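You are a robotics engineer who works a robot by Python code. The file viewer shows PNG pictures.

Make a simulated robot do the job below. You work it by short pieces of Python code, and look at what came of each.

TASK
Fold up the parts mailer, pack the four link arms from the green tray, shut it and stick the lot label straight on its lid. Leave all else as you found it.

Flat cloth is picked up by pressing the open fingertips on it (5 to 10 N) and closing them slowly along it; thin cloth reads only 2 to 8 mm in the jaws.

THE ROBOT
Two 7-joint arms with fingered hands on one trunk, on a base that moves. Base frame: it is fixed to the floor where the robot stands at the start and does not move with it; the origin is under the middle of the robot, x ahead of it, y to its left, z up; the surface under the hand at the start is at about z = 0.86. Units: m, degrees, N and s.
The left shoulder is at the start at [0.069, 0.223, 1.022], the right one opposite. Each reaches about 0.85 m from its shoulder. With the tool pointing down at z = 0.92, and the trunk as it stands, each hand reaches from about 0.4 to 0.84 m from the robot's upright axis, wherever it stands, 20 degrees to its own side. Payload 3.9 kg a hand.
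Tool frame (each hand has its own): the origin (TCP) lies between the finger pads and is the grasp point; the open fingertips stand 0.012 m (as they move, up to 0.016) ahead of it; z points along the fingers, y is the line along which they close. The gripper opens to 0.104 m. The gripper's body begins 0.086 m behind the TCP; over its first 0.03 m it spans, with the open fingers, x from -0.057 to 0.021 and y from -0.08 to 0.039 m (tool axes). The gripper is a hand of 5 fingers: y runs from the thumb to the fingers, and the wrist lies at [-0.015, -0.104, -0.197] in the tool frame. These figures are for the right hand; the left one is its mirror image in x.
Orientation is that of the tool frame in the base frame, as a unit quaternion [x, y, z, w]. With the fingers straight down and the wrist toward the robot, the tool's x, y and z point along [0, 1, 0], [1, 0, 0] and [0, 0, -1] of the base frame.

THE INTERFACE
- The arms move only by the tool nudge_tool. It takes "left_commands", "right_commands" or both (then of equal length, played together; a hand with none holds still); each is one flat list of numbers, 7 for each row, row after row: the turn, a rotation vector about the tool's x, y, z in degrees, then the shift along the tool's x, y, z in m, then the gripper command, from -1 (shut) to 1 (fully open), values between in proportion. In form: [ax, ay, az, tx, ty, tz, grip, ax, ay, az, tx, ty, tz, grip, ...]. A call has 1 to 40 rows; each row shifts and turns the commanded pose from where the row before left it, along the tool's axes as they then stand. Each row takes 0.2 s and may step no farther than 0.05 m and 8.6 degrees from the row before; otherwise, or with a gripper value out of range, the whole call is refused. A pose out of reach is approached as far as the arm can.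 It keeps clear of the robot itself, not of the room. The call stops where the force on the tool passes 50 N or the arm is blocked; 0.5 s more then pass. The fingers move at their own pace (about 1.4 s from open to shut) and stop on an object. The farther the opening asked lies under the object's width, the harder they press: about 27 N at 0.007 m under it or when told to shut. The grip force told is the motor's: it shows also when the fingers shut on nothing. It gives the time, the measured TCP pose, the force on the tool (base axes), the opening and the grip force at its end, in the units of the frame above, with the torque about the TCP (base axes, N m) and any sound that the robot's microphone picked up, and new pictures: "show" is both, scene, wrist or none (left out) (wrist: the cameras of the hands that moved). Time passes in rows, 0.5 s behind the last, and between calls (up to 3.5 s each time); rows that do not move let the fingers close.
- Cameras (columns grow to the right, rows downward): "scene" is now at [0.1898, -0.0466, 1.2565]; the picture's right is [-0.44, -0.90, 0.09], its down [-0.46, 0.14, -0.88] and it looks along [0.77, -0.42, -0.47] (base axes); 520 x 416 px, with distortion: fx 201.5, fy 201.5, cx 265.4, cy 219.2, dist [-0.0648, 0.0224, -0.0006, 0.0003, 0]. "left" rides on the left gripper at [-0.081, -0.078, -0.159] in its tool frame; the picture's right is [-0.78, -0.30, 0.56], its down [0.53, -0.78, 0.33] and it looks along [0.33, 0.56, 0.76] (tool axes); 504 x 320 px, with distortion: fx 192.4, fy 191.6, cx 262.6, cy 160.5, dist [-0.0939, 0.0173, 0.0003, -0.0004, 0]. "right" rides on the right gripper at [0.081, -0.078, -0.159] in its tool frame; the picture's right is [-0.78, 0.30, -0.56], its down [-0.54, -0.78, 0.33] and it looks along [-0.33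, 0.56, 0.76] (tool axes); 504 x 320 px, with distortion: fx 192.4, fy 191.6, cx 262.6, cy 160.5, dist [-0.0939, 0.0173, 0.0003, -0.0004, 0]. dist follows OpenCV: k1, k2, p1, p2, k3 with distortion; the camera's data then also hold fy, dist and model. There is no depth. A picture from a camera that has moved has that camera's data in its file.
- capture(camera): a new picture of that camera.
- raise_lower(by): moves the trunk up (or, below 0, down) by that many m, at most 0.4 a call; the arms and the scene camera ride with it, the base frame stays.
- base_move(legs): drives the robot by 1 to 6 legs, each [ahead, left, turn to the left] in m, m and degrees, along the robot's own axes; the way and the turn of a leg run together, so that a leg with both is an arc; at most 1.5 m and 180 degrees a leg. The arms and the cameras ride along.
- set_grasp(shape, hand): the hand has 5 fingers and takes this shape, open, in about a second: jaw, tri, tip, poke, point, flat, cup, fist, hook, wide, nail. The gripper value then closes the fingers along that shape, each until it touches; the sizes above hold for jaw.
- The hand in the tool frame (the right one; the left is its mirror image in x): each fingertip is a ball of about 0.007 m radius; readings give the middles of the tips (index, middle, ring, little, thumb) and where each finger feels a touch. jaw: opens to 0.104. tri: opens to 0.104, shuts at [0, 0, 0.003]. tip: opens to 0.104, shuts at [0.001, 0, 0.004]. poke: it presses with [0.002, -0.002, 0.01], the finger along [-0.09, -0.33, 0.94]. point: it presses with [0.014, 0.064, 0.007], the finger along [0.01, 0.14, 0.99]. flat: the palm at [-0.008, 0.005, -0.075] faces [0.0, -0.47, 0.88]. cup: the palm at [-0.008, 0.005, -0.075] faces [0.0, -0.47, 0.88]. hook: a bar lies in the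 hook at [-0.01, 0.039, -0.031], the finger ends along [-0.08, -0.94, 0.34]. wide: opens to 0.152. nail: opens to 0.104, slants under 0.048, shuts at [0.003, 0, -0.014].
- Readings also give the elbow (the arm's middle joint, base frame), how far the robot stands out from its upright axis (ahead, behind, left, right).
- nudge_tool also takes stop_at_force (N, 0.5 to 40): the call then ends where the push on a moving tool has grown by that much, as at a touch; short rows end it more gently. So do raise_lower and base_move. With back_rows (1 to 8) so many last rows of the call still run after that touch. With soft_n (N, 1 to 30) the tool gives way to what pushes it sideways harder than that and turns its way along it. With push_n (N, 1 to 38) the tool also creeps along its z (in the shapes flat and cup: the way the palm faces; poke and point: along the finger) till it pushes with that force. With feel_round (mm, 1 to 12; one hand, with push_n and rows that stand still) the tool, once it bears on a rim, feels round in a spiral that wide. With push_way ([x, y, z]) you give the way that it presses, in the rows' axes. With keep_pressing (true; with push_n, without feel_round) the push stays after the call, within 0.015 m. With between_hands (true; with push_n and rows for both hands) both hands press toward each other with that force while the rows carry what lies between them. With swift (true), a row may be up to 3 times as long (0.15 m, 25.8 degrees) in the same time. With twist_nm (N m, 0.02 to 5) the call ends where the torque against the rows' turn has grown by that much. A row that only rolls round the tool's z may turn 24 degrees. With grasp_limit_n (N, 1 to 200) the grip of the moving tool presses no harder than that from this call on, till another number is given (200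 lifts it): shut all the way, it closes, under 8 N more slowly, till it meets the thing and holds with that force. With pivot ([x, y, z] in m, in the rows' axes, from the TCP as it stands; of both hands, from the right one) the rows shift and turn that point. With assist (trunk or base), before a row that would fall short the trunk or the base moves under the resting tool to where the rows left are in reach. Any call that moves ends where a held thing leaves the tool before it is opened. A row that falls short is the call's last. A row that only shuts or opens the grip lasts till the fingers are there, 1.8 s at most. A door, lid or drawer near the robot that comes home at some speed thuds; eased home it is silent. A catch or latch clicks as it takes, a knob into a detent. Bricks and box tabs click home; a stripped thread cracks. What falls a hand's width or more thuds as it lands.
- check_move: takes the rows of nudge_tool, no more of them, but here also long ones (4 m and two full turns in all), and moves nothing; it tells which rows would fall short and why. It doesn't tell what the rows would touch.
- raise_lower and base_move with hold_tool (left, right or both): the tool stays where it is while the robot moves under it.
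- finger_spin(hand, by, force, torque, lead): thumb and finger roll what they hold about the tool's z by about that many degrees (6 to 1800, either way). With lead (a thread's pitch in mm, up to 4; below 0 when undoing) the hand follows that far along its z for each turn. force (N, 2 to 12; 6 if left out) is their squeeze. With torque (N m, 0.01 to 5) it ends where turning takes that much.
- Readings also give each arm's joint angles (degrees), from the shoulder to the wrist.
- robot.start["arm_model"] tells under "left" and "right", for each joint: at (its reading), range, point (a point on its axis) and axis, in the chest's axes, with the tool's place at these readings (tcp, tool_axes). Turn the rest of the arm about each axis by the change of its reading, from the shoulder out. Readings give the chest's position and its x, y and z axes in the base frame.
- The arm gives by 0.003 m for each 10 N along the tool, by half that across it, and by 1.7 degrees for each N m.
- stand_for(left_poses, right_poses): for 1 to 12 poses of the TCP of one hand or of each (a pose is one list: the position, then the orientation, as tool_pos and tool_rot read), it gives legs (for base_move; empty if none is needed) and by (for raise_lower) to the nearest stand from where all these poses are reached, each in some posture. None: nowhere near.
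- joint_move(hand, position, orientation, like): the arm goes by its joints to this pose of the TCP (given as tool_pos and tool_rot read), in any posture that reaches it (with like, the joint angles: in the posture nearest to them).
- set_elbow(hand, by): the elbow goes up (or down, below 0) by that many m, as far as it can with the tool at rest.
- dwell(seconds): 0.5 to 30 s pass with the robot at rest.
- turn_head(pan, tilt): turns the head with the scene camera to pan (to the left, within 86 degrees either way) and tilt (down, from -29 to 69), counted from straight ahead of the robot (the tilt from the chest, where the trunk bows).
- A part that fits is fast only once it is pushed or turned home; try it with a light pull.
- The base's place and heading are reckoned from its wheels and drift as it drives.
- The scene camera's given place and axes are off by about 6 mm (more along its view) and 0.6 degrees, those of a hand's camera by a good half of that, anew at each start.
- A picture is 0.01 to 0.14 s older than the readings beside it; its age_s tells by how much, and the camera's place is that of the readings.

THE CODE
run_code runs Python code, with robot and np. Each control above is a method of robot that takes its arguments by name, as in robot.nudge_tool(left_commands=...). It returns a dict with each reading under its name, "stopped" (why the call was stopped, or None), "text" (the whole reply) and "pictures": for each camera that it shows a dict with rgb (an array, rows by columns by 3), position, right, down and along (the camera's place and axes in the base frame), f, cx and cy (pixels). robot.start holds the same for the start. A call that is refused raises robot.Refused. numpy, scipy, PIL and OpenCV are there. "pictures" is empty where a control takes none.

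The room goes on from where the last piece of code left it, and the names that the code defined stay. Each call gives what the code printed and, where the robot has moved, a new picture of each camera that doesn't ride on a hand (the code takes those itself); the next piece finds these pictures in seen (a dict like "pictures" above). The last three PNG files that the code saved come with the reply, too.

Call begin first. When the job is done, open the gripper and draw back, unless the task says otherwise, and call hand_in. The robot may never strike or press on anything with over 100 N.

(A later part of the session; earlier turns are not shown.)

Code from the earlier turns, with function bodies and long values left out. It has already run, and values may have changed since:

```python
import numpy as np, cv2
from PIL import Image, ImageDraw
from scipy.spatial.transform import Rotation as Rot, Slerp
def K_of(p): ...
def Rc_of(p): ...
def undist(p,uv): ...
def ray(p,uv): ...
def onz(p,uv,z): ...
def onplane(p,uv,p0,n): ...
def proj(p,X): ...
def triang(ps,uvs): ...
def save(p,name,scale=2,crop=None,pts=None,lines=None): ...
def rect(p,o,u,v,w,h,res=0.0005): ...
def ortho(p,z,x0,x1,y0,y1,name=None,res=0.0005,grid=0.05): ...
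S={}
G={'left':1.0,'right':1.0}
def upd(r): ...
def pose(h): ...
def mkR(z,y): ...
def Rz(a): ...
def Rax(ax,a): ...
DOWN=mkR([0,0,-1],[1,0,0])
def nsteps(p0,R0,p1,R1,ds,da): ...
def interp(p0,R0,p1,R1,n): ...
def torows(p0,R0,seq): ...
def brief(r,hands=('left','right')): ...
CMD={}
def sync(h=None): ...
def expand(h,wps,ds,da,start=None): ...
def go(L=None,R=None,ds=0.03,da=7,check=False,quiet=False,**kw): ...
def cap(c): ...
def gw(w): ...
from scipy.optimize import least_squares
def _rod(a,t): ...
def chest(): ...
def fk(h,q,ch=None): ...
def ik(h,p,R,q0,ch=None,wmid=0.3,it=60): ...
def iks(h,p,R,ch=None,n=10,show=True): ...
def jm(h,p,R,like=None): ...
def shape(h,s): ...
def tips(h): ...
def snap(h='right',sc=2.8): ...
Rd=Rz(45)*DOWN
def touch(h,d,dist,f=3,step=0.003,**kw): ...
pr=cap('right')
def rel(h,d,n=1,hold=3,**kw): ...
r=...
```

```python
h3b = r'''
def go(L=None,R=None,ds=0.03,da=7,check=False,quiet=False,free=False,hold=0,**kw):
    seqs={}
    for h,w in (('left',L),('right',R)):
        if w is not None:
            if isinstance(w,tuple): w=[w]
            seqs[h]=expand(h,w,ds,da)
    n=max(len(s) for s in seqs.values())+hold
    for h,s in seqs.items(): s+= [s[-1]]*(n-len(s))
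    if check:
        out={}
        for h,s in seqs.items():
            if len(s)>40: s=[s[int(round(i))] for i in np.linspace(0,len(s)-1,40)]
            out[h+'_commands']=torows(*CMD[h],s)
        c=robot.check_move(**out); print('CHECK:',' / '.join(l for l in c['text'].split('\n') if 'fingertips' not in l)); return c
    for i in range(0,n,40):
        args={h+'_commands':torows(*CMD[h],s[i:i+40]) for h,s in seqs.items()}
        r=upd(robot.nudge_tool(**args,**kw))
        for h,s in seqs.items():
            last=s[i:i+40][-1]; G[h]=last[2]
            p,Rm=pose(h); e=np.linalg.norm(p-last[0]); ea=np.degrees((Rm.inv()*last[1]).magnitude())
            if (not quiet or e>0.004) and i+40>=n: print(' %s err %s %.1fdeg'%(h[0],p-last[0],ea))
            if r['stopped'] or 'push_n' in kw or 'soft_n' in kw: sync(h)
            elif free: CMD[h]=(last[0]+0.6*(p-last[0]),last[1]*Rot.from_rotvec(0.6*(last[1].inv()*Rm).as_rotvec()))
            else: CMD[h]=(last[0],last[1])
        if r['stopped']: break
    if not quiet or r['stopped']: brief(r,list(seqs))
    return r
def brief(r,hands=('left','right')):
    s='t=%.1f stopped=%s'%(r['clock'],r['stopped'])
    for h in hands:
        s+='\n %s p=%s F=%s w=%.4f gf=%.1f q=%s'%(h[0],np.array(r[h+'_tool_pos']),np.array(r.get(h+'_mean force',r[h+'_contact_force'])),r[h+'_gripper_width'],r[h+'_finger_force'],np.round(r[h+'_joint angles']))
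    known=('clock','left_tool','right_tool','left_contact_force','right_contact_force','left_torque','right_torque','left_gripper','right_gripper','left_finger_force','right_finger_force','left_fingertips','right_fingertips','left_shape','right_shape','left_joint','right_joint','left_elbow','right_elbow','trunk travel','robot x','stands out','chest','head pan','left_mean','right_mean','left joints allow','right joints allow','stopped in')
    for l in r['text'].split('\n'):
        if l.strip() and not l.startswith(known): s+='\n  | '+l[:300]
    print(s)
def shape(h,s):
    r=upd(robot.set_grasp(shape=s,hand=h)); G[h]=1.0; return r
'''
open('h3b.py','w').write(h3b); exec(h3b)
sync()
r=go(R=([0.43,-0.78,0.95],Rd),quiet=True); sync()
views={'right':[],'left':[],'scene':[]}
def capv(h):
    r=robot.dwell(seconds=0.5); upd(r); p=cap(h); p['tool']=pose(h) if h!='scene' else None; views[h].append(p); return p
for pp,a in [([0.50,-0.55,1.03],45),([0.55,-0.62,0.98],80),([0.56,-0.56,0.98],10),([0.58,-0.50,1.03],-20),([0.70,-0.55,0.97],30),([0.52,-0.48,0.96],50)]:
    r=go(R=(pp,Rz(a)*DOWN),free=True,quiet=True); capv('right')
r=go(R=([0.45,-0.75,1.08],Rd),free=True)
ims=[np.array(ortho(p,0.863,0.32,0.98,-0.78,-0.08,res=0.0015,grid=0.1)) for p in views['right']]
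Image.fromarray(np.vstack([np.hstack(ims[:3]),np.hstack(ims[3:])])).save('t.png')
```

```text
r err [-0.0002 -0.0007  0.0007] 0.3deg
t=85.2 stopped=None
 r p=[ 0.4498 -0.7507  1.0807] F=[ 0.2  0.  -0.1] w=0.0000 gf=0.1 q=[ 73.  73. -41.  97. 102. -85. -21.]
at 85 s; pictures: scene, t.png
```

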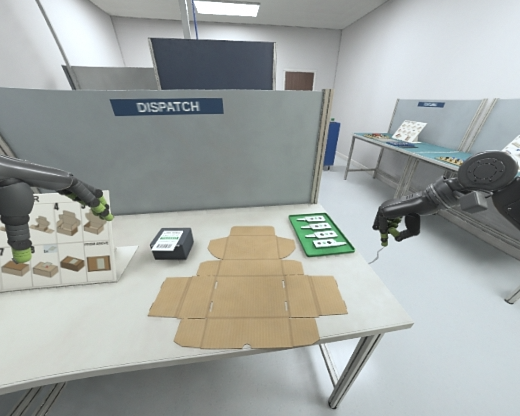

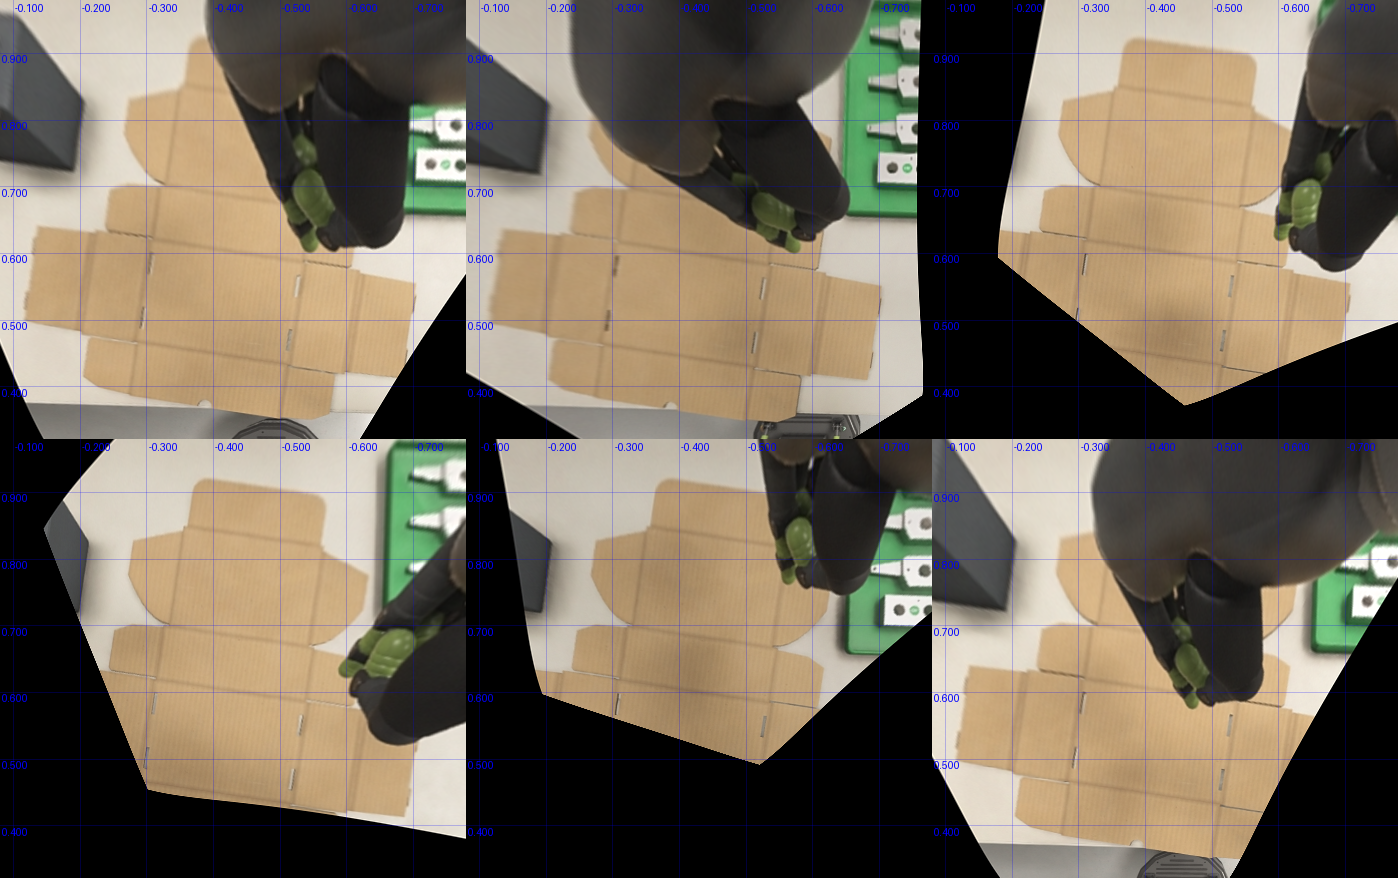

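```python
shape('left','poke')
for pp,a in [([0.50,-0.25,1.05],-45),([0.55,-0.22,1.0],-80),([0.56,-0.28,0.99],-10),([0.60,-0.32,1.03],15),([0.68,-0.33,0.98],-35),([0.52,-0.36,0.96],-50)]:
    r=go(L=(pp,Rz(a)*DOWN),free=True,quiet=True); capv('left')
r=go(L=([0.45,-0.08,1.08],Rz(-45)*DOWN),free=True)
for pan,tilt in [(-30,35),(20,35),(-5,60),(-5,38)]:
    upd(robot.turn_head(pan=pan,tilt=tilt)); capv('scene')
ortho(views['right'][5],0.863,0.33,0.75,-0.74,-0.10,'a.png',res=0.0005,grid=0.05)
ortho(views['left'][4],0.863,0.55,0.95,-0.70,-0.20,'b.png',res=0.0005,grid=0.05)
ortho(views['left'][5],0.863,0.33,0.75,-0.74,-0.10,'c.png',res=0.0005,grid=0.05)
```

```text
l err [0.0014 0.0008 0.001 ] 0.4deg
t=105.1 stopped=None
 l p=[ 0.4514 -0.0792  1.081 ] F=[ 0.8  0.3 -0.1] w=0.0000 gf=0.1 q=[ 78.  68. -47. 106.  98. -82.  -8.]
at 113 s; pictures: scene, a.png, b.png, c.png
```

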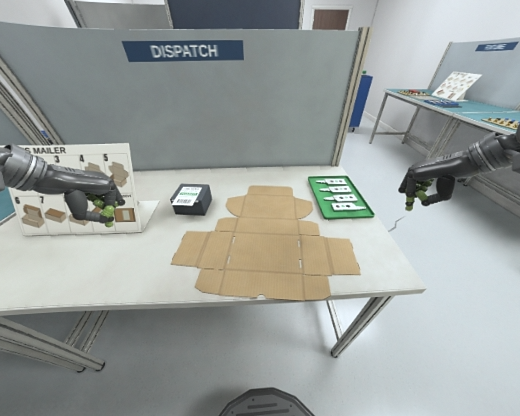

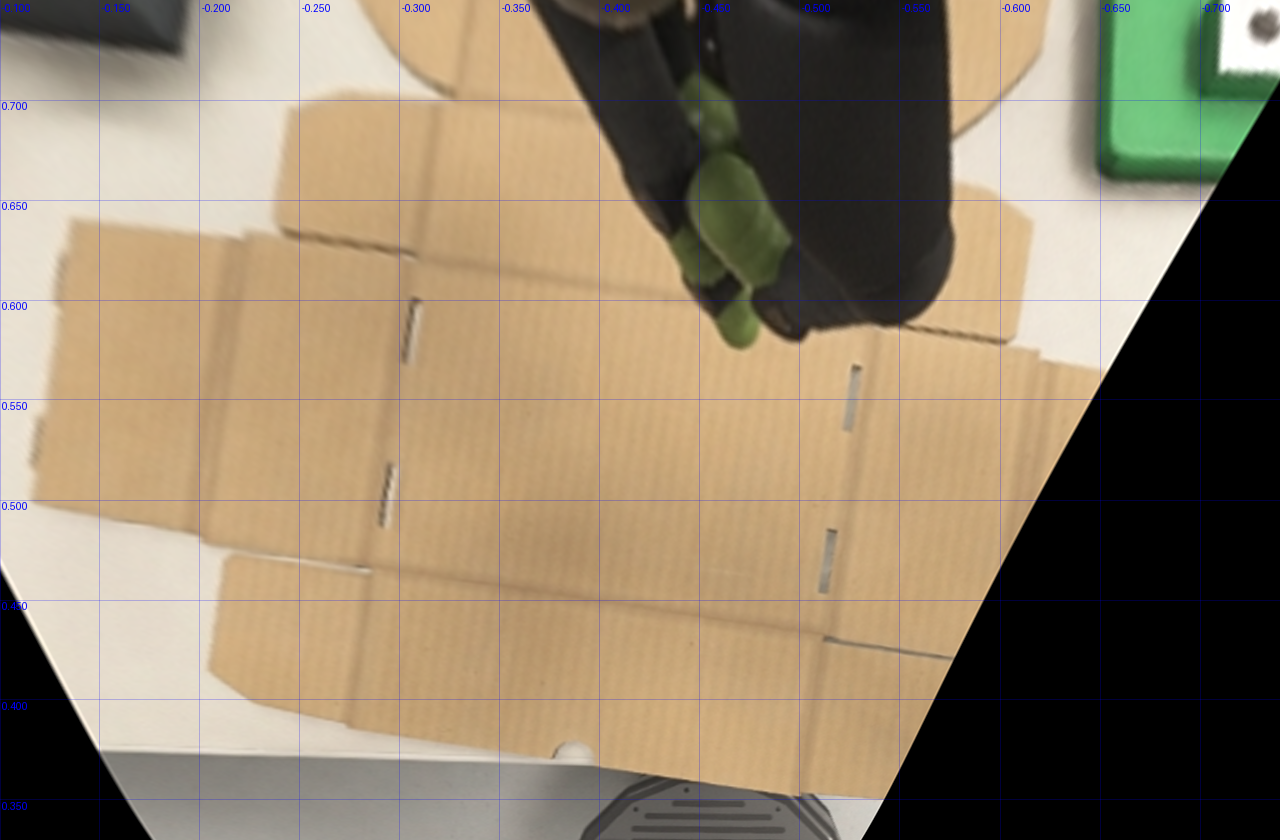

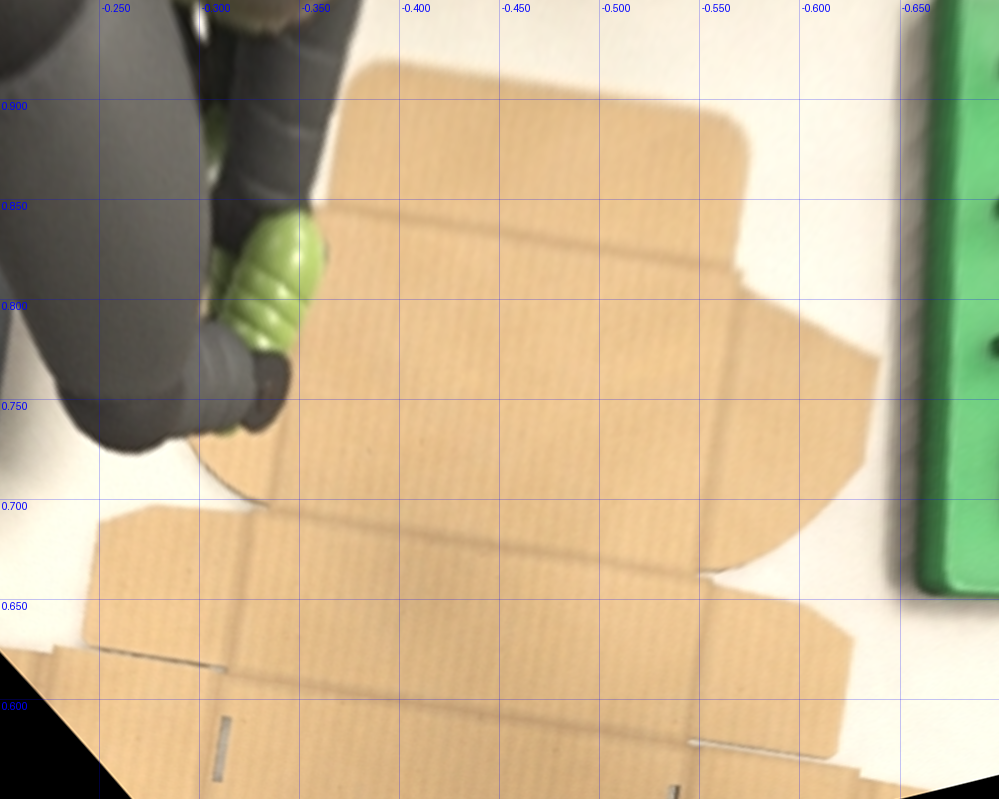

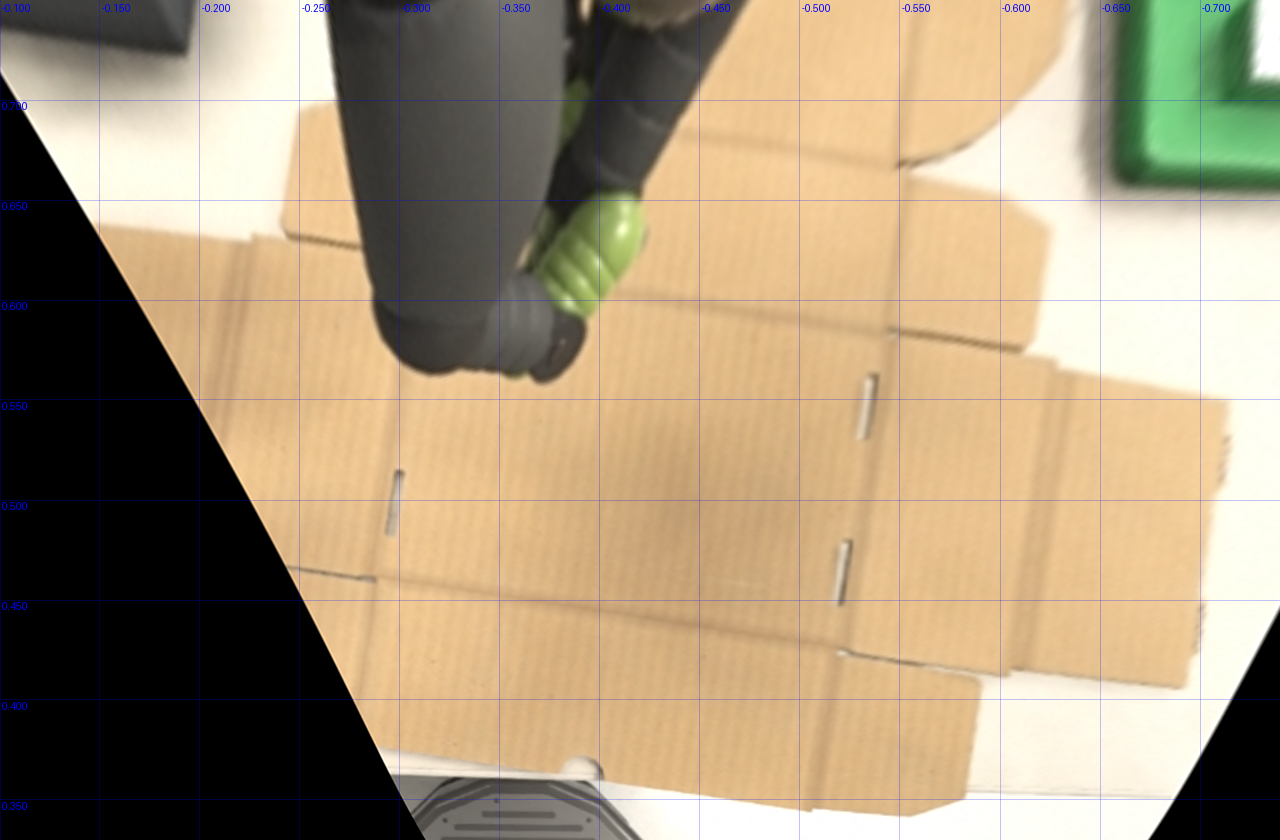

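```python
feats=np.array([[0.584,-0.309],[0.502,-0.296],[0.549,-0.531],[0.467,-0.518],[0.372,-0.389],[0.639,-0.138],[0.497,-0.118],[0.552,-0.708],[0.410,-0.688],[0.915,-0.380],[0.888,-0.568],[0.772,-0.636],[0.636,-0.622],[0.692,-0.248],[0.411,-0.207],[0.826,-0.276],[0.812,-0.567],[0.847,-0.359],[0.572,-0.620],[0.476,-0.206],[0.416,-0.583],[0.630,-0.228]])
def chroma(im):
    im=im.astype(np.float32)+1; return (im[...,0]-im[...,2])/(im.sum(2)), im.sum(2)/3
def patch(p,c,hw,res=0.0005):
    return rect(p,[c[0]+hw,c[1]+hw,0.863],[0,-1,0],[-1,0,0],2*hw+1e-6,2*hw+1e-6,res)
def okp(im):
    v=im.astype(float).mean(2); return (v<60).mean()<0.012 and ((im[...,1].astype(int)-im[...,0])>8).mean()<0.01
allv=[(c,p) for c in views for p in views[c]]
obs=[]
for j,c in enumerate(feats):
    cand=[(np.linalg.norm(np.r_[c,0.863]-p['position'])**2/(p['position'][2]-0.863),i) for i,(cn,p) in enumerate(allv) if okp(patch(p,c,0.024))]
    if len(cand)<3: continue
    cand.sort(); ref=cv2.GaussianBlur(chroma(patch(allv[cand[0][1]][1],c,0.022))[0],(0,0),2)
    for _,i in cand:
        im=cv2.GaussianBlur(chroma(patch(allv[i][1],c,0.042))[0],(0,0),1.5)
        m=cv2.matchTemplate(im,ref,cv2.TM_CCOEFF_NORMED); _,mx,_,loc=cv2.minMaxLoc(m)
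        if mx>(0.6 if j<4 else 0.85):
            X=np.array([c[0]-(loc[1]-40)*0.0005,c[1]-(loc[0]-40)*0.0005,0.863]); obs.append((i,j,proj(allv[i][1],X)[0]))
print(len(obs),[sum(1 for o in obs if o[0]==i) for i in range(len(allv))])
def corr(p,x):
    R=Rc_of(p); q=dict(p); q['position']=np.asarray(p['position'])+R@x[:3]; R2=R@Rot.from_rotvec(x[3:6]).as_matrix()
    q['right'],q['down'],q['along']=R2.T; return q
cams=['right','left','scene']; nv=len(allv)
def unpack(x): return {c:x[6*k:6*k+6] for k,c in enumerate(cams)},x[18:18+3*len(feats)].reshape(-1,3),x[18+3*len(feats):].reshape(-1,6)
def res(x):
    C,X,V=unpack(x); ps_=[corr(p,C[c]+V[i]) for i,(c,p) in enumerate(allv)]; out=[]
    for i in range(nv):
        oo=[o for o in obs if o[0]==i]
        if oo: out.append(((proj(ps_[i],X[[o[1] for o in oo]])-np.array([o[2] for o in oo]))/0.5).ravel())
    for c in cams:
        s=2 if c=='scene' else 1; out+= [C[c][:3]/(0.003*s),C[c][3:]/(0.005*s)]
    out+=[(X[:4,2]-0.8625)/0.0005,(X[4:,2]-0.864)/0.003,((X[:,:2]-feats)/0.05).ravel(),(V[:,:3]/0.0008).ravel(),(V[:,3:]/0.002).ravel()]
    return np.concatenate(out)
x0=np.r_[np.zeros(18),np.c_[feats,np.full(len(feats),0.863)].ravel(),np.zeros(6*nv)]
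sol=least_squares(res,x0,loss='soft_l1',x_scale=0.001,max_nfev=25)
C,X,V=unpack(sol.x)
for c in cams: print(c,C[c][:3]*1000,np.degrees(C[c][3:]))
print(np.median(np.abs(sol.fun[:2*len(obs)]))*0.5); print(X); print(np.abs(V).max(0))
```

```text
213 [15, 14, 10, 8, 5, 13, 17, 14, 9, 9, 10, 11, 19, 20, 19, 20]
right [0.5158 3.7777 0.6918] [-0.0362 -0.281  -0.0463]
left [0.8914 1.5015 8.8714] [ 0.0128 -0.0933 -0.205 ]
scene [-2.5346 -0.81    5.3117] [-0.5899 -0.4542 -0.2429]
0.08584952372693522
[[ 0.588  -0.3102  0.8625]
 [ 0.5066 -0.2959  0.8626]
 [ 0.5471 -0.5345  0.8624]
 [ 0.4654 -0.5218  0.8625]
 [ 0.3782 -0.39    0.8629]
 [ 0.6372 -0.1414  0.8644]
 [ 0.4999 -0.1223  0.8637]
 [ 0.5528 -0.7106  0.8636]
 [ 0.4115 -0.6913  0.8633]
 [ 0.9057 -0.3787  0.8663]
 [ 0.8821 -0.5572  0.8657]
 [ 0.7696 -0.6252  0.866 ]
 [ 0.633  -0.6236  0.8647]
 [ 0.6921 -0.2516  0.8642]
 [ 0.4162 -0.2093  0.8634]
 [ 0.8219 -0.2781  0.864 ]
 [ 0.8092 -0.557   0.8647]
 [ 0.8403 -0.3645  0.8647]
 [ 0.5729 -0.623   0.8625]
 [ 0.4799 -0.2078  0.8632]
 [ 0.4171 -0.5865  0.863 ]
 [ 0.6306 -0.2286  0.864 ]]
[0.0004 0.0005 0.0009 0.0009 0.0017 0.0015]
at 113 s; pictures: none, as the robot has not moved
```

```python
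CAL={c:C[c].copy() for c in cams}; np.save('cal.npy',np.array([CAL[c] for c in cams]))
def cap(c): return corr(robot.capture(camera=c)['pictures'][c],CAL[c])
cv=[corr(p,C[c]+V[i]) for i,(c,p) in enumerate(allv)]
# blank frame from the slots (measured by blob centres)
def slotc(p,c):
    im=patch(p,c,0.03); ch=chroma(im)[0]; m=(ch<np.median(ch)*0.6).astype(np.uint8)
    n,lab,st,ce=cv2.connectedComponentsWithStats(m); k=1+np.argmin(np.linalg.norm(ce[1:]-60,axis=1))
    return np.array([c[0]+0.03-ce[k][1]*0.0005,c[1]+0.03-ce[k][0]*0.0005])
sl=[]
for j in range(4):
    a=[]
    for p in cv[:12]:
        if okp(patch(p,X[j,:2],0.03)):
            try: a.append(slotc(p,X[j,:2]))
            except Exception as e: pass
    a=np.array(a); sl.append(np.median(a,0)); print(len(a),np.median(a,0),a.std(0))
sl=np.array(sl); cen=sl.mean(0); d=(sl[0]+sl[1]-sl[2]-sl[3])/2; yaw=np.degrees(np.arctan2(-d[0],d[1])); print(cen,yaw,np.linalg.norm(d),np.linalg.norm(sl[0]-sl[1]))
BX={'c':np.r_[cen,0.8605],'yaw':yaw}
def B(u,v=None,w=None):
    "box frame: u ahead, v left, w above the table"
    x=np.array(u,float) if v is None else np.array([u,v,w],float)
    return BX['c']+Rz(BX['yaw']).apply(x)
def Bd(d): return Rz(BX['yaw']).apply(np.array(d,float))
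def Binv(X): return Rz(-BX['yaw']).apply(np.array(X)-BX['c'])
def borth(p,w,u0,u1,v0,v1,res=0.0005,grid=0.02,raw=False):
    a=rect(p,B(u1,v1,w),Bd([0,-1,0]),Bd([-1,0,0]),v1-v0,u1-u0,res)
    if raw: return a
    return gridim(a,u0,u1,v0,v1,res,grid)
def gridim(a,u0,u1,v0,v1,res,grid):
    im=Image.fromarray(a); d=ImageDraw.Draw(im,'RGBA')
    for x in np.arange(np.ceil(u0/grid)*grid,u1,grid):
        v=(u1-x)/res; d.line([(0,v),(im.width,v)],fill=(0,0,255,40)); d.text((2,v),'%d'%round(x*1000),fill=(0,0,255,255))
    for y in np.arange(np.ceil(v0/grid)*grid,v1,grid):
        u=(v1-y)/res; d.line([(u,0),(u,im.height)],fill=(0,0,255,40)); d.text((u+2,2),'%d'%round(y*1000),fill=(0,0,255,255))
    return im
st=[]
for p in cv[:12]:
    a=borth(p,0.0025,-0.18,0.41,-0.31,0.31,raw=True).astype(np.float32); g=a.mean(2)
    bad=cv2.dilate(((g<110)&(cv2.blur(g,(15,15))<110)|(a[...,1]>a[...,0]+5)).astype(np.uint8),np.ones((21,21)))>0
    a*=170/np.median(g[~bad]); a[bad]=np.nan; st.append(a)
import warnings; warnings.simplefilter('ignore')
m=np.nan_to_num(np.nanmedian(np.array(st),0)).clip(0,255).astype(np.uint8)
gridim(m,-0.18,0.41,-0.31,0.31,0.0005,0.02).save('a.png')
```

```text
8 [ 0.5799 -0.3125] [0.0026 0.0003]
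7 [ 0.4997 -0.3005] [0.0037 0.0007]
8 [ 0.5482 -0.5291] [0.0016 0.0003]
7 [ 0.4678 -0.517 ] [0.0004 0.0003]
[ 0.5239 -0.4147] -8.362583337379263 0.21890444614268498 0.08116817040404715
at 113 s; pictures: a.png
```

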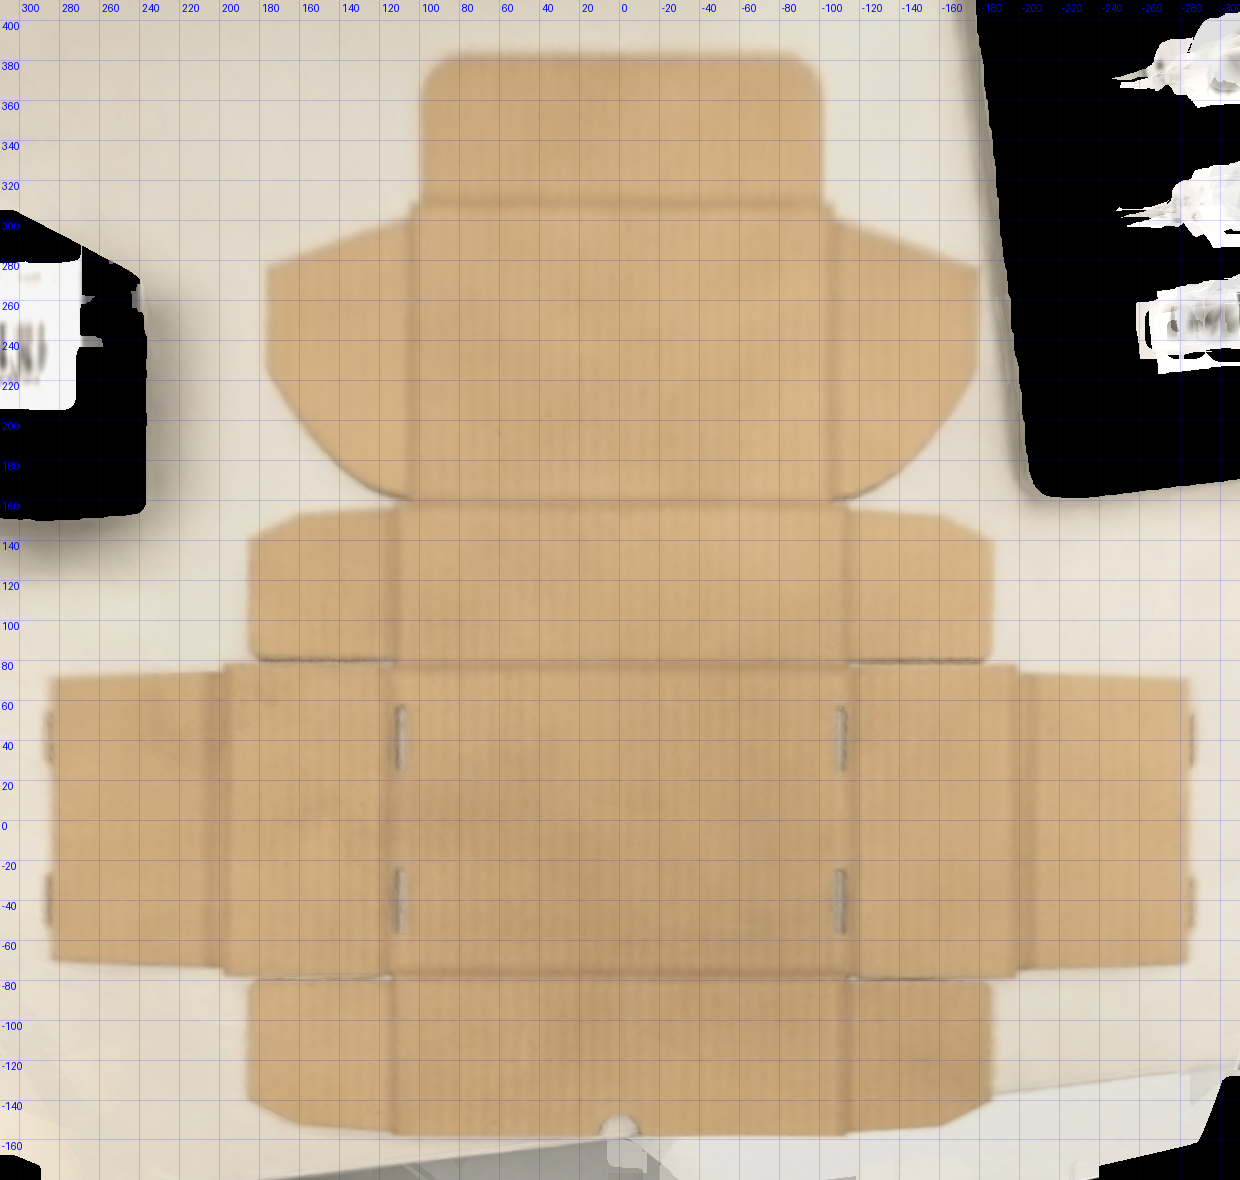

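```python
import time
h5 = r'''
TH=0.00125
def _m(pts,su=1,sv=1): return [(su*a,sv*b) for a,b in pts]
_ear=[(80,113.5),(80,186),(139,186),(153,161),(156,113.5)]
_dust=[(160,105),(163,122),(174,139),(196,158),(225,177),(276,177),(302,105)]
PAN={'base':(None,None,None,[(-76.5,-117),(76.5,-117),(76.5,117),(-76.5,117)]),
 'F':('base',(-76.5,0),(0,1,0),[(-76.5,-113.5),(-157.5,-113.5),(-157.5,113.5),(-76.5,113.5)]),
 'K':('base',(76.5,0),(0,-1,0),[(76.5,-113.5),(158,-113.5),(158,113.5),(76.5,113.5)]),
 'lid':('K',(158,0),(0,-1,0),[(158,-105),(308,-105),(308,105),(158,105)]),
 'T':('lid',(308,0),(0,-1,0),[(308,-100),(368,-100),(379,-95),(384,-84),(384,84),(379,95),(368,100),(308,100)])}
for n,s in (('L',1),('R',-1)):
    PAN['F'+n]=('F',(0,s*113.5),(s,0,0),_m(_ear,-1,s)); PAN['K'+n]=('K',(0,s*113.5),(s,0,0),_m(_ear,1,s))
    PAN['S'+n]=('base',(0,s*117),(s,0,0),_m([(-78,117),(-78,197),(78,197),(78,117)],1,s))
    PAN['B'+n]=('S'+n,(0,s*197),(s,0,0),_m([(-74,197),(-74,205),(74,205),(74,197)],1,s))
    PAN['I'+n]=('B'+n,(0,s*205),(s,0,0),_m([(-74,205),(-71,284),(71,284),(74,205)],1,s))
    PAN['D'+n]=('lid',(0,s*105),(s,0,0),_m(_dust,1,s))
ANG={k:0.0 for k in PAN}
def ptf(n,A=None):
    A=A or ANG; par,h,ax,_=PAN[n]
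    if par is None: return np.eye(3),np.zeros(3)
    R0,t0=ptf(par,A); h=np.array([h[0]/1000,h[1]/1000,TH]); R=_rod(np.array(ax,float),np.radians(A[n]))
    return R0@R,t0+R0@(h-R@h)
def PB(n,u,v,off=0,A=None):
    "point of panel n (flat coordinates in mm, off mm to the inside) in the box frame"
    R,t=ptf(n,{**ANG,**(A or {})}); return R@np.array([u/1000,v/1000,TH+off/1000])+t
def PW(n,u,v,off=0,A=None): return B(PB(n,u,v,off,A))
def outline(n,A=None):
    R,t=ptf(n,{**ANG,**(A or {})}); P=np.array([[a/1000,b/1000,TH] for a,b in PAN[n][3]])@R.T+t
    return B(P)
def wire(A=None,names=None):
    L=[]
    for n in (names or PAN):
        P=outline(n,A); L+=[(P[i],P[(i+1)%len(P)]) for i in range(len(P))]
    return L
def autocrop(p,X,m=25):
    uv=proj(p,X); uv=uv[uv[:,0]>-5000]; H,W=p['rgb'].shape[:2]
    a=np.clip(uv.min(0)-m,0,[W-40,H-40]); b=np.clip(uv.max(0)+m,a+40,[W,H]); return tuple(int(x) for x in (*a,*b))
LAST={}
def look(cams=('scene','left','right'),names=None,ov=True,W=1000,crop=True):
    for c in cams:
        p=LAST[c]=cap(c); show(c,names,ov,W,crop)
def show(c,names=None,ov=True,W=1000,crop=True):
    p=LAST[c]
    if crop is True: cr=autocrop(p,np.vstack([outline(n) for n in (names or PAN)]))
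    elif crop: cr=crop
    else: cr=(0,0,p['rgb'].shape[1],p['rgb'].shape[0])
    sc=min(W/(cr[2]-cr[0]),0.75*W/(cr[3]-cr[1]),7); p['cr']=cr; p['sc']=sc
    save(p,c+'.png',sc,cr,lines=wire(None,names) if ov else None)
def px(c,x,y):
    p=LAST[c]; return np.array([x/p['sc']+p['cr'][0]-.5,y/p['sc']+p['cr'][1]-.5])
def _grad(p):
    if 'g' not in p:
        a=np.log(np.asarray(p['rgb']).astype(np.float32)+10); a=cv2.GaussianBlur(a,(0,0),0.8)
        ch=np.dstack([a.mean(2),2*(a[...,0]-a[...,2])])
        hand=cv2.dilate(cv2.erode(((a.mean(2)<np.log(85))|(a[...,1]>a[...,0]+0.06)).astype(np.uint8),np.ones((3,3))),np.ones((7,7)))
        p['g']=[cv2.Sobel(ch,cv2.CV_32F,1,0,ksize=3)/8*(1-hand[...,None]),cv2.Sobel(ch,cv2.CV_32F,0,1,ksize=3)/8*(1-hand[...,None])]
    return p['g']
def escore(ps_,segs,cap_=0.08):
    tot=0
    X=[];D=[]
    for a,b in segs:
        n=max(2,int(np.linalg.norm(b-a)/0.004)); t=(np.arange(n)+.5)/n; X.append(a+t[:,None]*(b-a)); D.append(np.tile((b-a)/np.linalg.norm(b-a),(n,1)))
    X=np.vstack(X);D=np.vstack(D)
    for p in ps_:
        gx,gy=_grad(p); uv=proj(p,X); d=proj(p,X+0.001*D)-uv; d/=np.linalg.norm(d,axis=1,keepdims=True)+1e-9
        mx=uv[:,0].astype(np.float32)[None]; my=uv[:,1].astype(np.float32)[None]
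        a=cv2.remap(gx,mx,my,cv2.INTER_LINEAR)[0]; b=cv2.remap(gy,mx,my,cv2.INTER_LINEAR)[0]
        s=np.linalg.norm(-a*d[:,1:2]+b*d[:,0:1],axis=1)-np.linalg.norm(a*d[:,0:1]+b*d[:,1:2],axis=1)
        tot+=np.tanh(s/cap_).sum()
    return tot/len(X)
def fitang(j,lo,hi,names=None,cams=None,step=1.0,set_=True):
    ps_=[LAST[c] for c in (cams or LAST)]; a=np.arange(lo,hi+.01,step)
    s=np.array([escore(ps_,wire({j:x},names or [j])) for x in a]); k=s.argmax()
    pk=[i for i in range(len(a)) if s[i]==s[max(0,i-3):i+4].max()]; pk.sort(key=lambda i:-s[i])
    print(' fit',j,[(float(a[i]),round(float(s[i]),2)) for i in pk[:3]])
    if set_: ANG[j]=float(a[k])
    return a[k]
def fitpose(names,cams=None,rng=0.008,ang=2.0,joints=()):
    from scipy.optimize import minimize
    ps_=[LAST[c] for c in (cams or LAST)]; c0=BX['c'].copy(); y0=BX['yaw']; a0=[ANG[j] for j in joints]
    def f(x):
        BX['c']=c0+np.r_[x[:2]/1000,0]; BX['yaw']=y0+x[2]/2
        for j,a,d in zip(joints,a0,x[3:]): ANG[j]=a+d
        return -escore(ps_,wire(None,names))
    g=np.linspace(-rng,rng,7)*1000; z=[0]*len(joints)
    st=sorted([(f(np.array([a,b,c]+z)),a,b,c) for a in g for b in g for c in (-2*ang,-ang,0,ang,2*ang)])[:3]
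    n=3+len(joints)
    best=min((minimize(f,np.array(list(s[1:])+z),method='Nelder-Mead',options=dict(initial_simplex=np.array(list(s[1:])+z)+np.vstack([np.zeros(n),1.5*np.eye(n)]),xatol=0.1,fatol=1e-3,maxfev=60*n)) for s in st),key=lambda o:o.fun)
    f(best.x); print(' pose',BX['c'],round(BX['yaw'],2),'moved',np.round(best.x[:2],1),round(best.x[2]/2,2),'score %.2f'%-best.fun,{j:round(ANG[j],1) for j in joints})
'''
open('h5.py','w').write(h5); exec(h5)
x,y,hd=S['robot x, y, heading']; tgt=B(-0.62,0,0); d=Rz(-hd).apply(tgt-np.array([x,y,0]))
r=upd(robot.base_move(legs=[[float(d[0]),float(d[1]),0],[0,0,float(BX['yaw']-hd)]])); sync(); brief(r); print(S['robot x, y, heading'],tgt)
upd(robot.turn_head(pan=0,tilt=35))
r=go(L=(B(-0.05,0.17,0.16),Rz(BX['yaw']-50)*DOWN),R=(B(-0.05,-0.20,0.16),Rz(BX['yaw']+50)*DOWN),free=True)
look(); fitpose(list(PAN)); [show(c) for c in LAST]
```

```text
t=114.5 stopped=None
 l p=[ 0.4018 -0.0958  1.0794] F=[-0.2 -0.5 -0.7] w=0.0000 gf=0.0 q=[ 78.  68. -48. 106.  98. -82.  -8.]
 r p=[ 0.3024 -0.7582  1.0806] F=[ 0.3 -0.6  0. ] w=0.0000 gf=0.0 q=[ 73.  73. -42.  97. 102. -85. -21.]
[-0.0883, -0.3231, -8.4] [-0.0895 -0.3246  0.8605]
 l err [-0.0012  0.0013  0.0001] 0.1deg
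 r err [-0.0011  0.0008 -0.0007] 0.2deg
t=117.6 stopped=None
 l p=[ 0.4979 -0.238   1.0206] F=[ 0.9 -0.1 -0.4] w=0.0000 gf=0.1 q=[ 79.  40. -56.  86.  83. -77.  -9.]
 r p=[ 0.4442 -0.6045  1.0198] F=[ 0.3 -0.2  0. ] w=0.0000 gf=0.1 q=[ 78.  42. -53.  84.  84. -78. -14.]
 pose [ 0.524  -0.4142  0.8605] -8.62 moved [0.1 0.6] -0.26 score 0.97 {}
at 118 s; pictures: scene, scene.png, left.png, right.png
```

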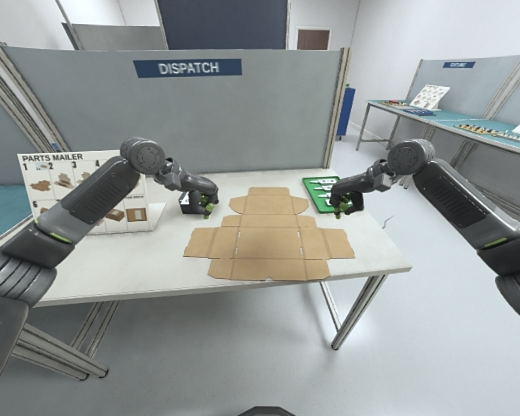

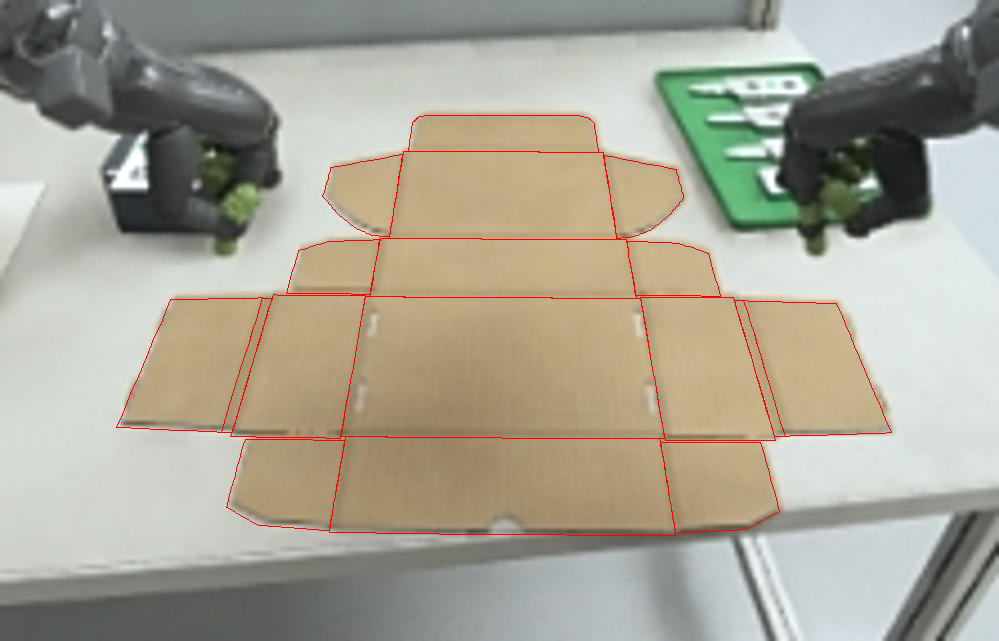

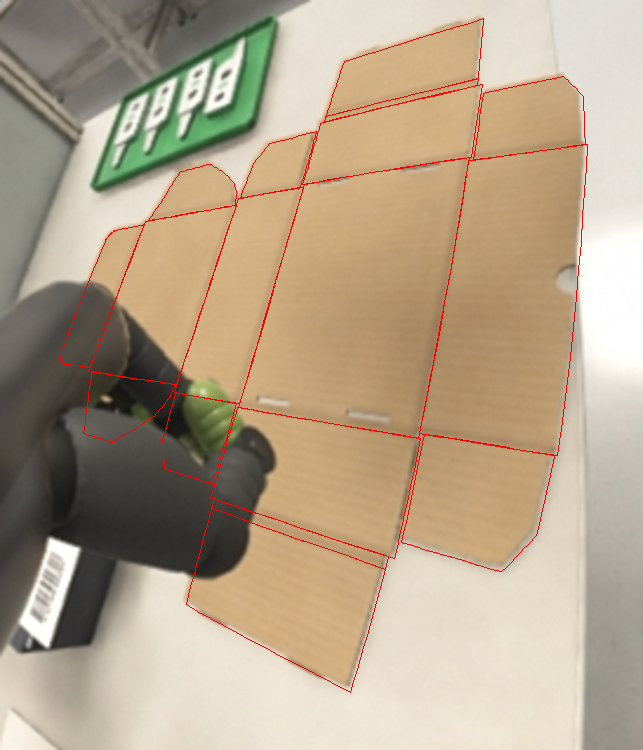

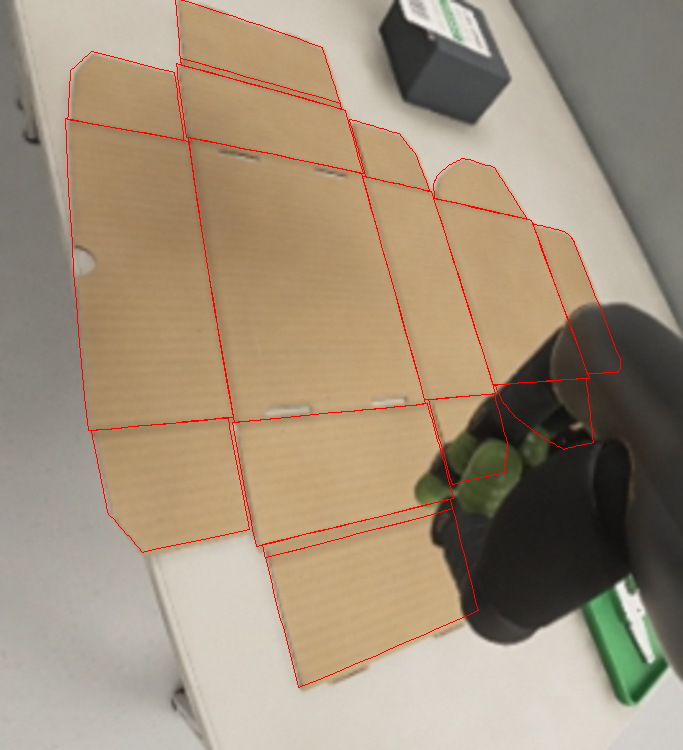

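```python
h6 = r'''
MCP=np.array([[0.008,0.026,-0.087],[-0.011,0.029,-0.085],[-0.029,0.026,-0.088],[-0.046,0.019,-0.094]])
FL=np.array([[0.049,0.028,0.019],[0.051,0.030,0.020],[0.049,0.028,0.019],[0.042,0.024,0.018]])
def _chain(m,t,L,k=0.75):
    d=t-m; D=np.linalg.norm(d); a=np.linspace(0,2.0,80)
    X=L[0]+L[1]*np.cos(a)+L[2]*np.cos(a*(1+k)); Y=L[1]*np.sin(a)+L[2]*np.sin(a*(1+k)); i=np.argmin(np.abs(np.hypot(X,Y)-D))
    e1=d/D; e2=np.cross([1,0,0],e1); e2/=np.linalg.norm(e2); b=-np.arctan2(Y[i],X[i])
    p1=m+L[0]*(np.cos(b)*e1+np.sin(b)*e2); p2=p1+L[1]*(np.cos(b+a[i])*e1+np.sin(b+a[i])*e2); return [m,p1,p2,t]
def handspheres(h,ft=None):
    ft=np.array(S[h+'_fingertips'] if ft is None else ft,float).copy()
    if h=='left': ft[:,0]*=-1
    out=[]
    def caps(a,b,r0,r1,nm):
        n=max(2,int(np.linalg.norm(np.array(b)-a)/(0.7*min(r0,r1)))+1)
        for t in np.linspace(0,1,n): out.append((np.array(a)+t*(np.array(b)-a),r0+t*(r1-r0),nm))
    for i,nm in enumerate(['index','middle','ring','little']):
        c=_chain(MCP[i],ft[i],FL[i]); caps(c[0],c[1],0.011,0.009,nm+'1'); caps(c[1],c[2],0.009,0.008,nm+'2'); caps(c[2],c[3],0.0075,0.007,nm+'3')
    cmc=np.array([0.004,-0.03,-0.10]); t=ft[4]; d=t-cmc; D=np.linalg.norm(d); e1=d/D; e2=np.cross([1,0,0],e1); e2/=np.linalg.norm(e2)
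    a=np.linspace(0,1.7,60); X=0.086+0.021*np.cos(a); Y=0.021*np.sin(a); i=np.argmin(np.abs(np.hypot(X,Y)-D)); b=np.arctan2(Y[i],X[i])
    ip=cmc+0.086*(np.cos(b)*e1+np.sin(b)*e2); mc=cmc+0.58*(ip-cmc)
    caps(cmc,mc,0.018,0.014,'thumb1'); caps(mc,ip,0.0105,0.009,'thumb2'); caps(ip,t,0.008,0.007,'thumb3')
    for x in (0.004,-0.015,-0.036):
        caps([x,0.015,-0.095],[x*0.6-0.006,-0.045,-0.128],0.016,0.026,'palm')
    caps([-0.015,-0.05,-0.132],[-0.015,-0.104,-0.197],0.033,0.045,'wrist')
    caps([0.02,-0.085,-0.175],[0.085,-0.085,-0.17],0.012,0.012,'cam'); out.append((np.array([0.085,-0.085,-0.168]),0.024,'cam'))
    P=np.array([o[0] for o in out]); 
    if h=='left': P[:,0]*=-1
    return P,np.array([o[1] for o in out]),[o[2] for o in out]
def hw(h,p=None,R=None,ft=None):
    if p is None: p,R=pose(h)
    P,r,n=handspheres(h,ft); return p+R.apply(P),r,n
def _polyd(Q,poly):
    poly=np.array(poly,float)/1000; a=poly; b=np.roll(poly,-1,0); ab=b-a
    t=np.clip((((Q[:,None]-a)*ab).sum(2))/(ab*ab).sum(1),0,1); d=np.linalg.norm(Q[:,None]-(a+t[...,None]*ab),axis=2).min(1)
    cr=ab[None,:,0]*(Q[:,None,1]-a[None,:,1])-ab[None,:,1]*(Q[:,None,0]-a[None,:,0]); ins=(cr>=0).all(1)|(cr<=0).all(1)
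    return np.where(ins,0,d)
OBST={'disp':(np.array([0.775,-0.145,0.895]),-7,np.array([0.075,0.062,0.04])),'tray':(np.array([0.80,-0.755,0.868]),0,np.array([0.155,0.105,0.009])),'wall':(np.array([1.14,-0.2,1.2]),-1,np.array([0.02,0.8,0.4])),'card':(np.array([0.74,0.23,1.0]),0,np.array([0.11,0.23,0.14]))}
def clear(h,p=None,R=None,A=None,ft=None,other=None,thr=0.006,skip=()):
    P,r,n=hw(h,p,R,ft); Pb=Binv(P); res={}
    keep=np.array([x not in skip for x in n])
    for k in PAN:
        Rk,t=ptf(k,{**ANG,**(A or {})}); Q=(Pb-t)@Rk; d=np.hypot(_polyd(Q[:,:2],PAN[k][3]),Q[:,2]-TH)-r-TH
        d[~keep]=1; i=d.argmin(); res[k]=(d[i],n[i])
    d=np.where(P[:,0]>0.378+0.022*P[:,1],P[:,2]-r-0.8605,1); d[~keep]=1; i=d.argmin(); res['table']=(d[i],n[i])
    for k,(c,a,hs) in OBST.items():
        d=np.linalg.norm(np.maximum(np.abs(Rz(-a).apply(P-c))-hs,0),axis=1)-r; i=d.argmin(); res[k]=(d[i]-0.01,n[i])
    o='left' if h=='right' else 'right'; P2,r2,n2=hw(o,*(other or ()))
    D=np.linalg.norm(P[:,None]-P2[None],axis=2)-r[:,None]-r2[None]; i,j=np.unravel_index(D.argmin(),D.shape); res['hand']=(D[i,j]-0.015,n[i]+'/'+n2[j])
    return {k:'%d %s'%(round(v[0]*1000),v[1]) for k,v in res.items() if v[0]<thr}
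def drawhands(c,name=None):
    p=LAST[c]; im=Image.open(c+'.png').convert('RGB'); d=ImageDraw.Draw(im)
    for h in ('left','right'):
        P,r,n=hw(h); uv=proj(p,P); uv2=proj(p,P+r[:,None]*p['down'])
        for a,b in zip(uv,uv2):
            x,y=(a-p['cr'][:2]+.5)*p['sc']; q=np.linalg.norm(a-b)*p['sc']
            if a[0]>-5000 and q<300: d.ellipse([x-q,y-q,x+q,y+q],outline=(0,200,255))
    im.save(name or c+'.png')
def HR(yaw,pitch=0,roll=0):
    "tool down; yaw: way of tool y in the box frame; pitch>0 swings the fingers forward (wrist low behind); roll about tool y's level way"
    return Rz(BX['yaw']+yaw)*Rax([1,0,0],roll)*Rax([0,1,0],-pitch)*DOWN
def at(X,R,off): return np.array(X)-R.apply(np.array(off,float))
def force(h,n=3):
    r=go(**{h[0].upper():(None,None)},hold=n-1,quiet=True); return np.array(r.get(h+'_mean force',r[h+'_contact_force']))
def press(h,f=6,d=(0,0,-1),step=0.0015,maxd=0.02):
    d=np.array(d,float); s=0
    while s<maxd:
        r=go(**{h[0].upper():(CMD[h][0]+d*step,None)},hold=3,quiet=True); s+=step
        F=np.array(r.get(h+'_mean force',r[h+'_contact_force']))
        if -F@d>f or r['stopped']: break
    print(' press',h,'went %.4f'%s,'F',F,'p(box)',Binv(pose(h)[0]),r.get(h+'_touch')); return r
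'''
open('h6.py','w').write(h6); exec(h6)
shape('left','jaw'); shape('right','tip')
r=go(R=(None,None,gw(0.07)),quiet=True); print(S['right_fingertips'])
RL=HR(-90)
go(L=[(B(0.02,0.04,0.08),RL),(B(0.02,0.04,0.02),RL)],check=True)
r=go(L=[(B(0.02,0.04,0.08),RL),(B(0.02,0.04,0.022),RL)],free=True)
press('left',7)
look(('scene',),crop=(60,100,460,330),W=1400); drawhands('scene'); print(clear('left'))
```

```text
[[0.0003, 0.0413, 0.0036], [-0.0087, -0.0038, -0.0473], [-0.0245, -0.0071, -0.0544], [-0.0362, -0.0087, -0.0617], [0.0004, -0.043, 0.0033]]
CHECK: left hand would fall short: row 7 (row 7: the arm is stretched; short by 0.01 m and 0.0 degrees; the last pose is in reach with the trunk moved by -0.15 m; with assist the robot looks for a place from which the rows are in reach)
 l err [-0.0013 -0.0011  0.0203] 0.2deg
t=123.6 stopped=None
 l p=[ 0.5485 -0.3787  0.9028] F=[ 0.8  0.1 -0.4] w=0.1011 gf=0.0 q=[ 88.  -7. -62.   1.  98. -82. -87.]
  | left hand out of reach, approached as far as the arm can: row 8 (row 8: joint 4 at its end (1 is at the shoulder); short by 0.02 m and 0.0 degrees)
 l err [-0.0005  0.0015  0.0089] 0.1deg
 l err [-0.0015 -0.0013  0.008 ] 0.1deg
 l err [-0.0005 -0.0001  0.0087] 0.1deg
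 l err [-0.0006 -0.0001  0.0083] 0.1deg
 l err [-0.0015 -0.0012  0.0075] 0.1deg
 l err [-0.0014  0.0014  0.0081] 0.1deg
 l err [-0.0011  0.0003  0.0082] 0.2deg
 l err [-0.0022 -0.0001  0.0087] 0.1deg
 l err [-0.0014  0.0001  0.0084] 0.1deg
 l err [-0.0016  0.0001  0.009 ] 0.1deg
 l err [-0.0016  0.0013  0.0087] 0.1deg
 l err [-0.0026  0.0017  0.009 ] 0.1deg
 l err [-0.0027  0.0016  0.0073] 0.1deg
 l err [-0.0027  0.0027  0.0086] 0.1deg
 press left went 0.0210 F [ 0.25 -0.04 -0.23] p(box) [0.0163 0.0415 0.0218] None
{}
at 138 s; pictures: scene, scene.png
```

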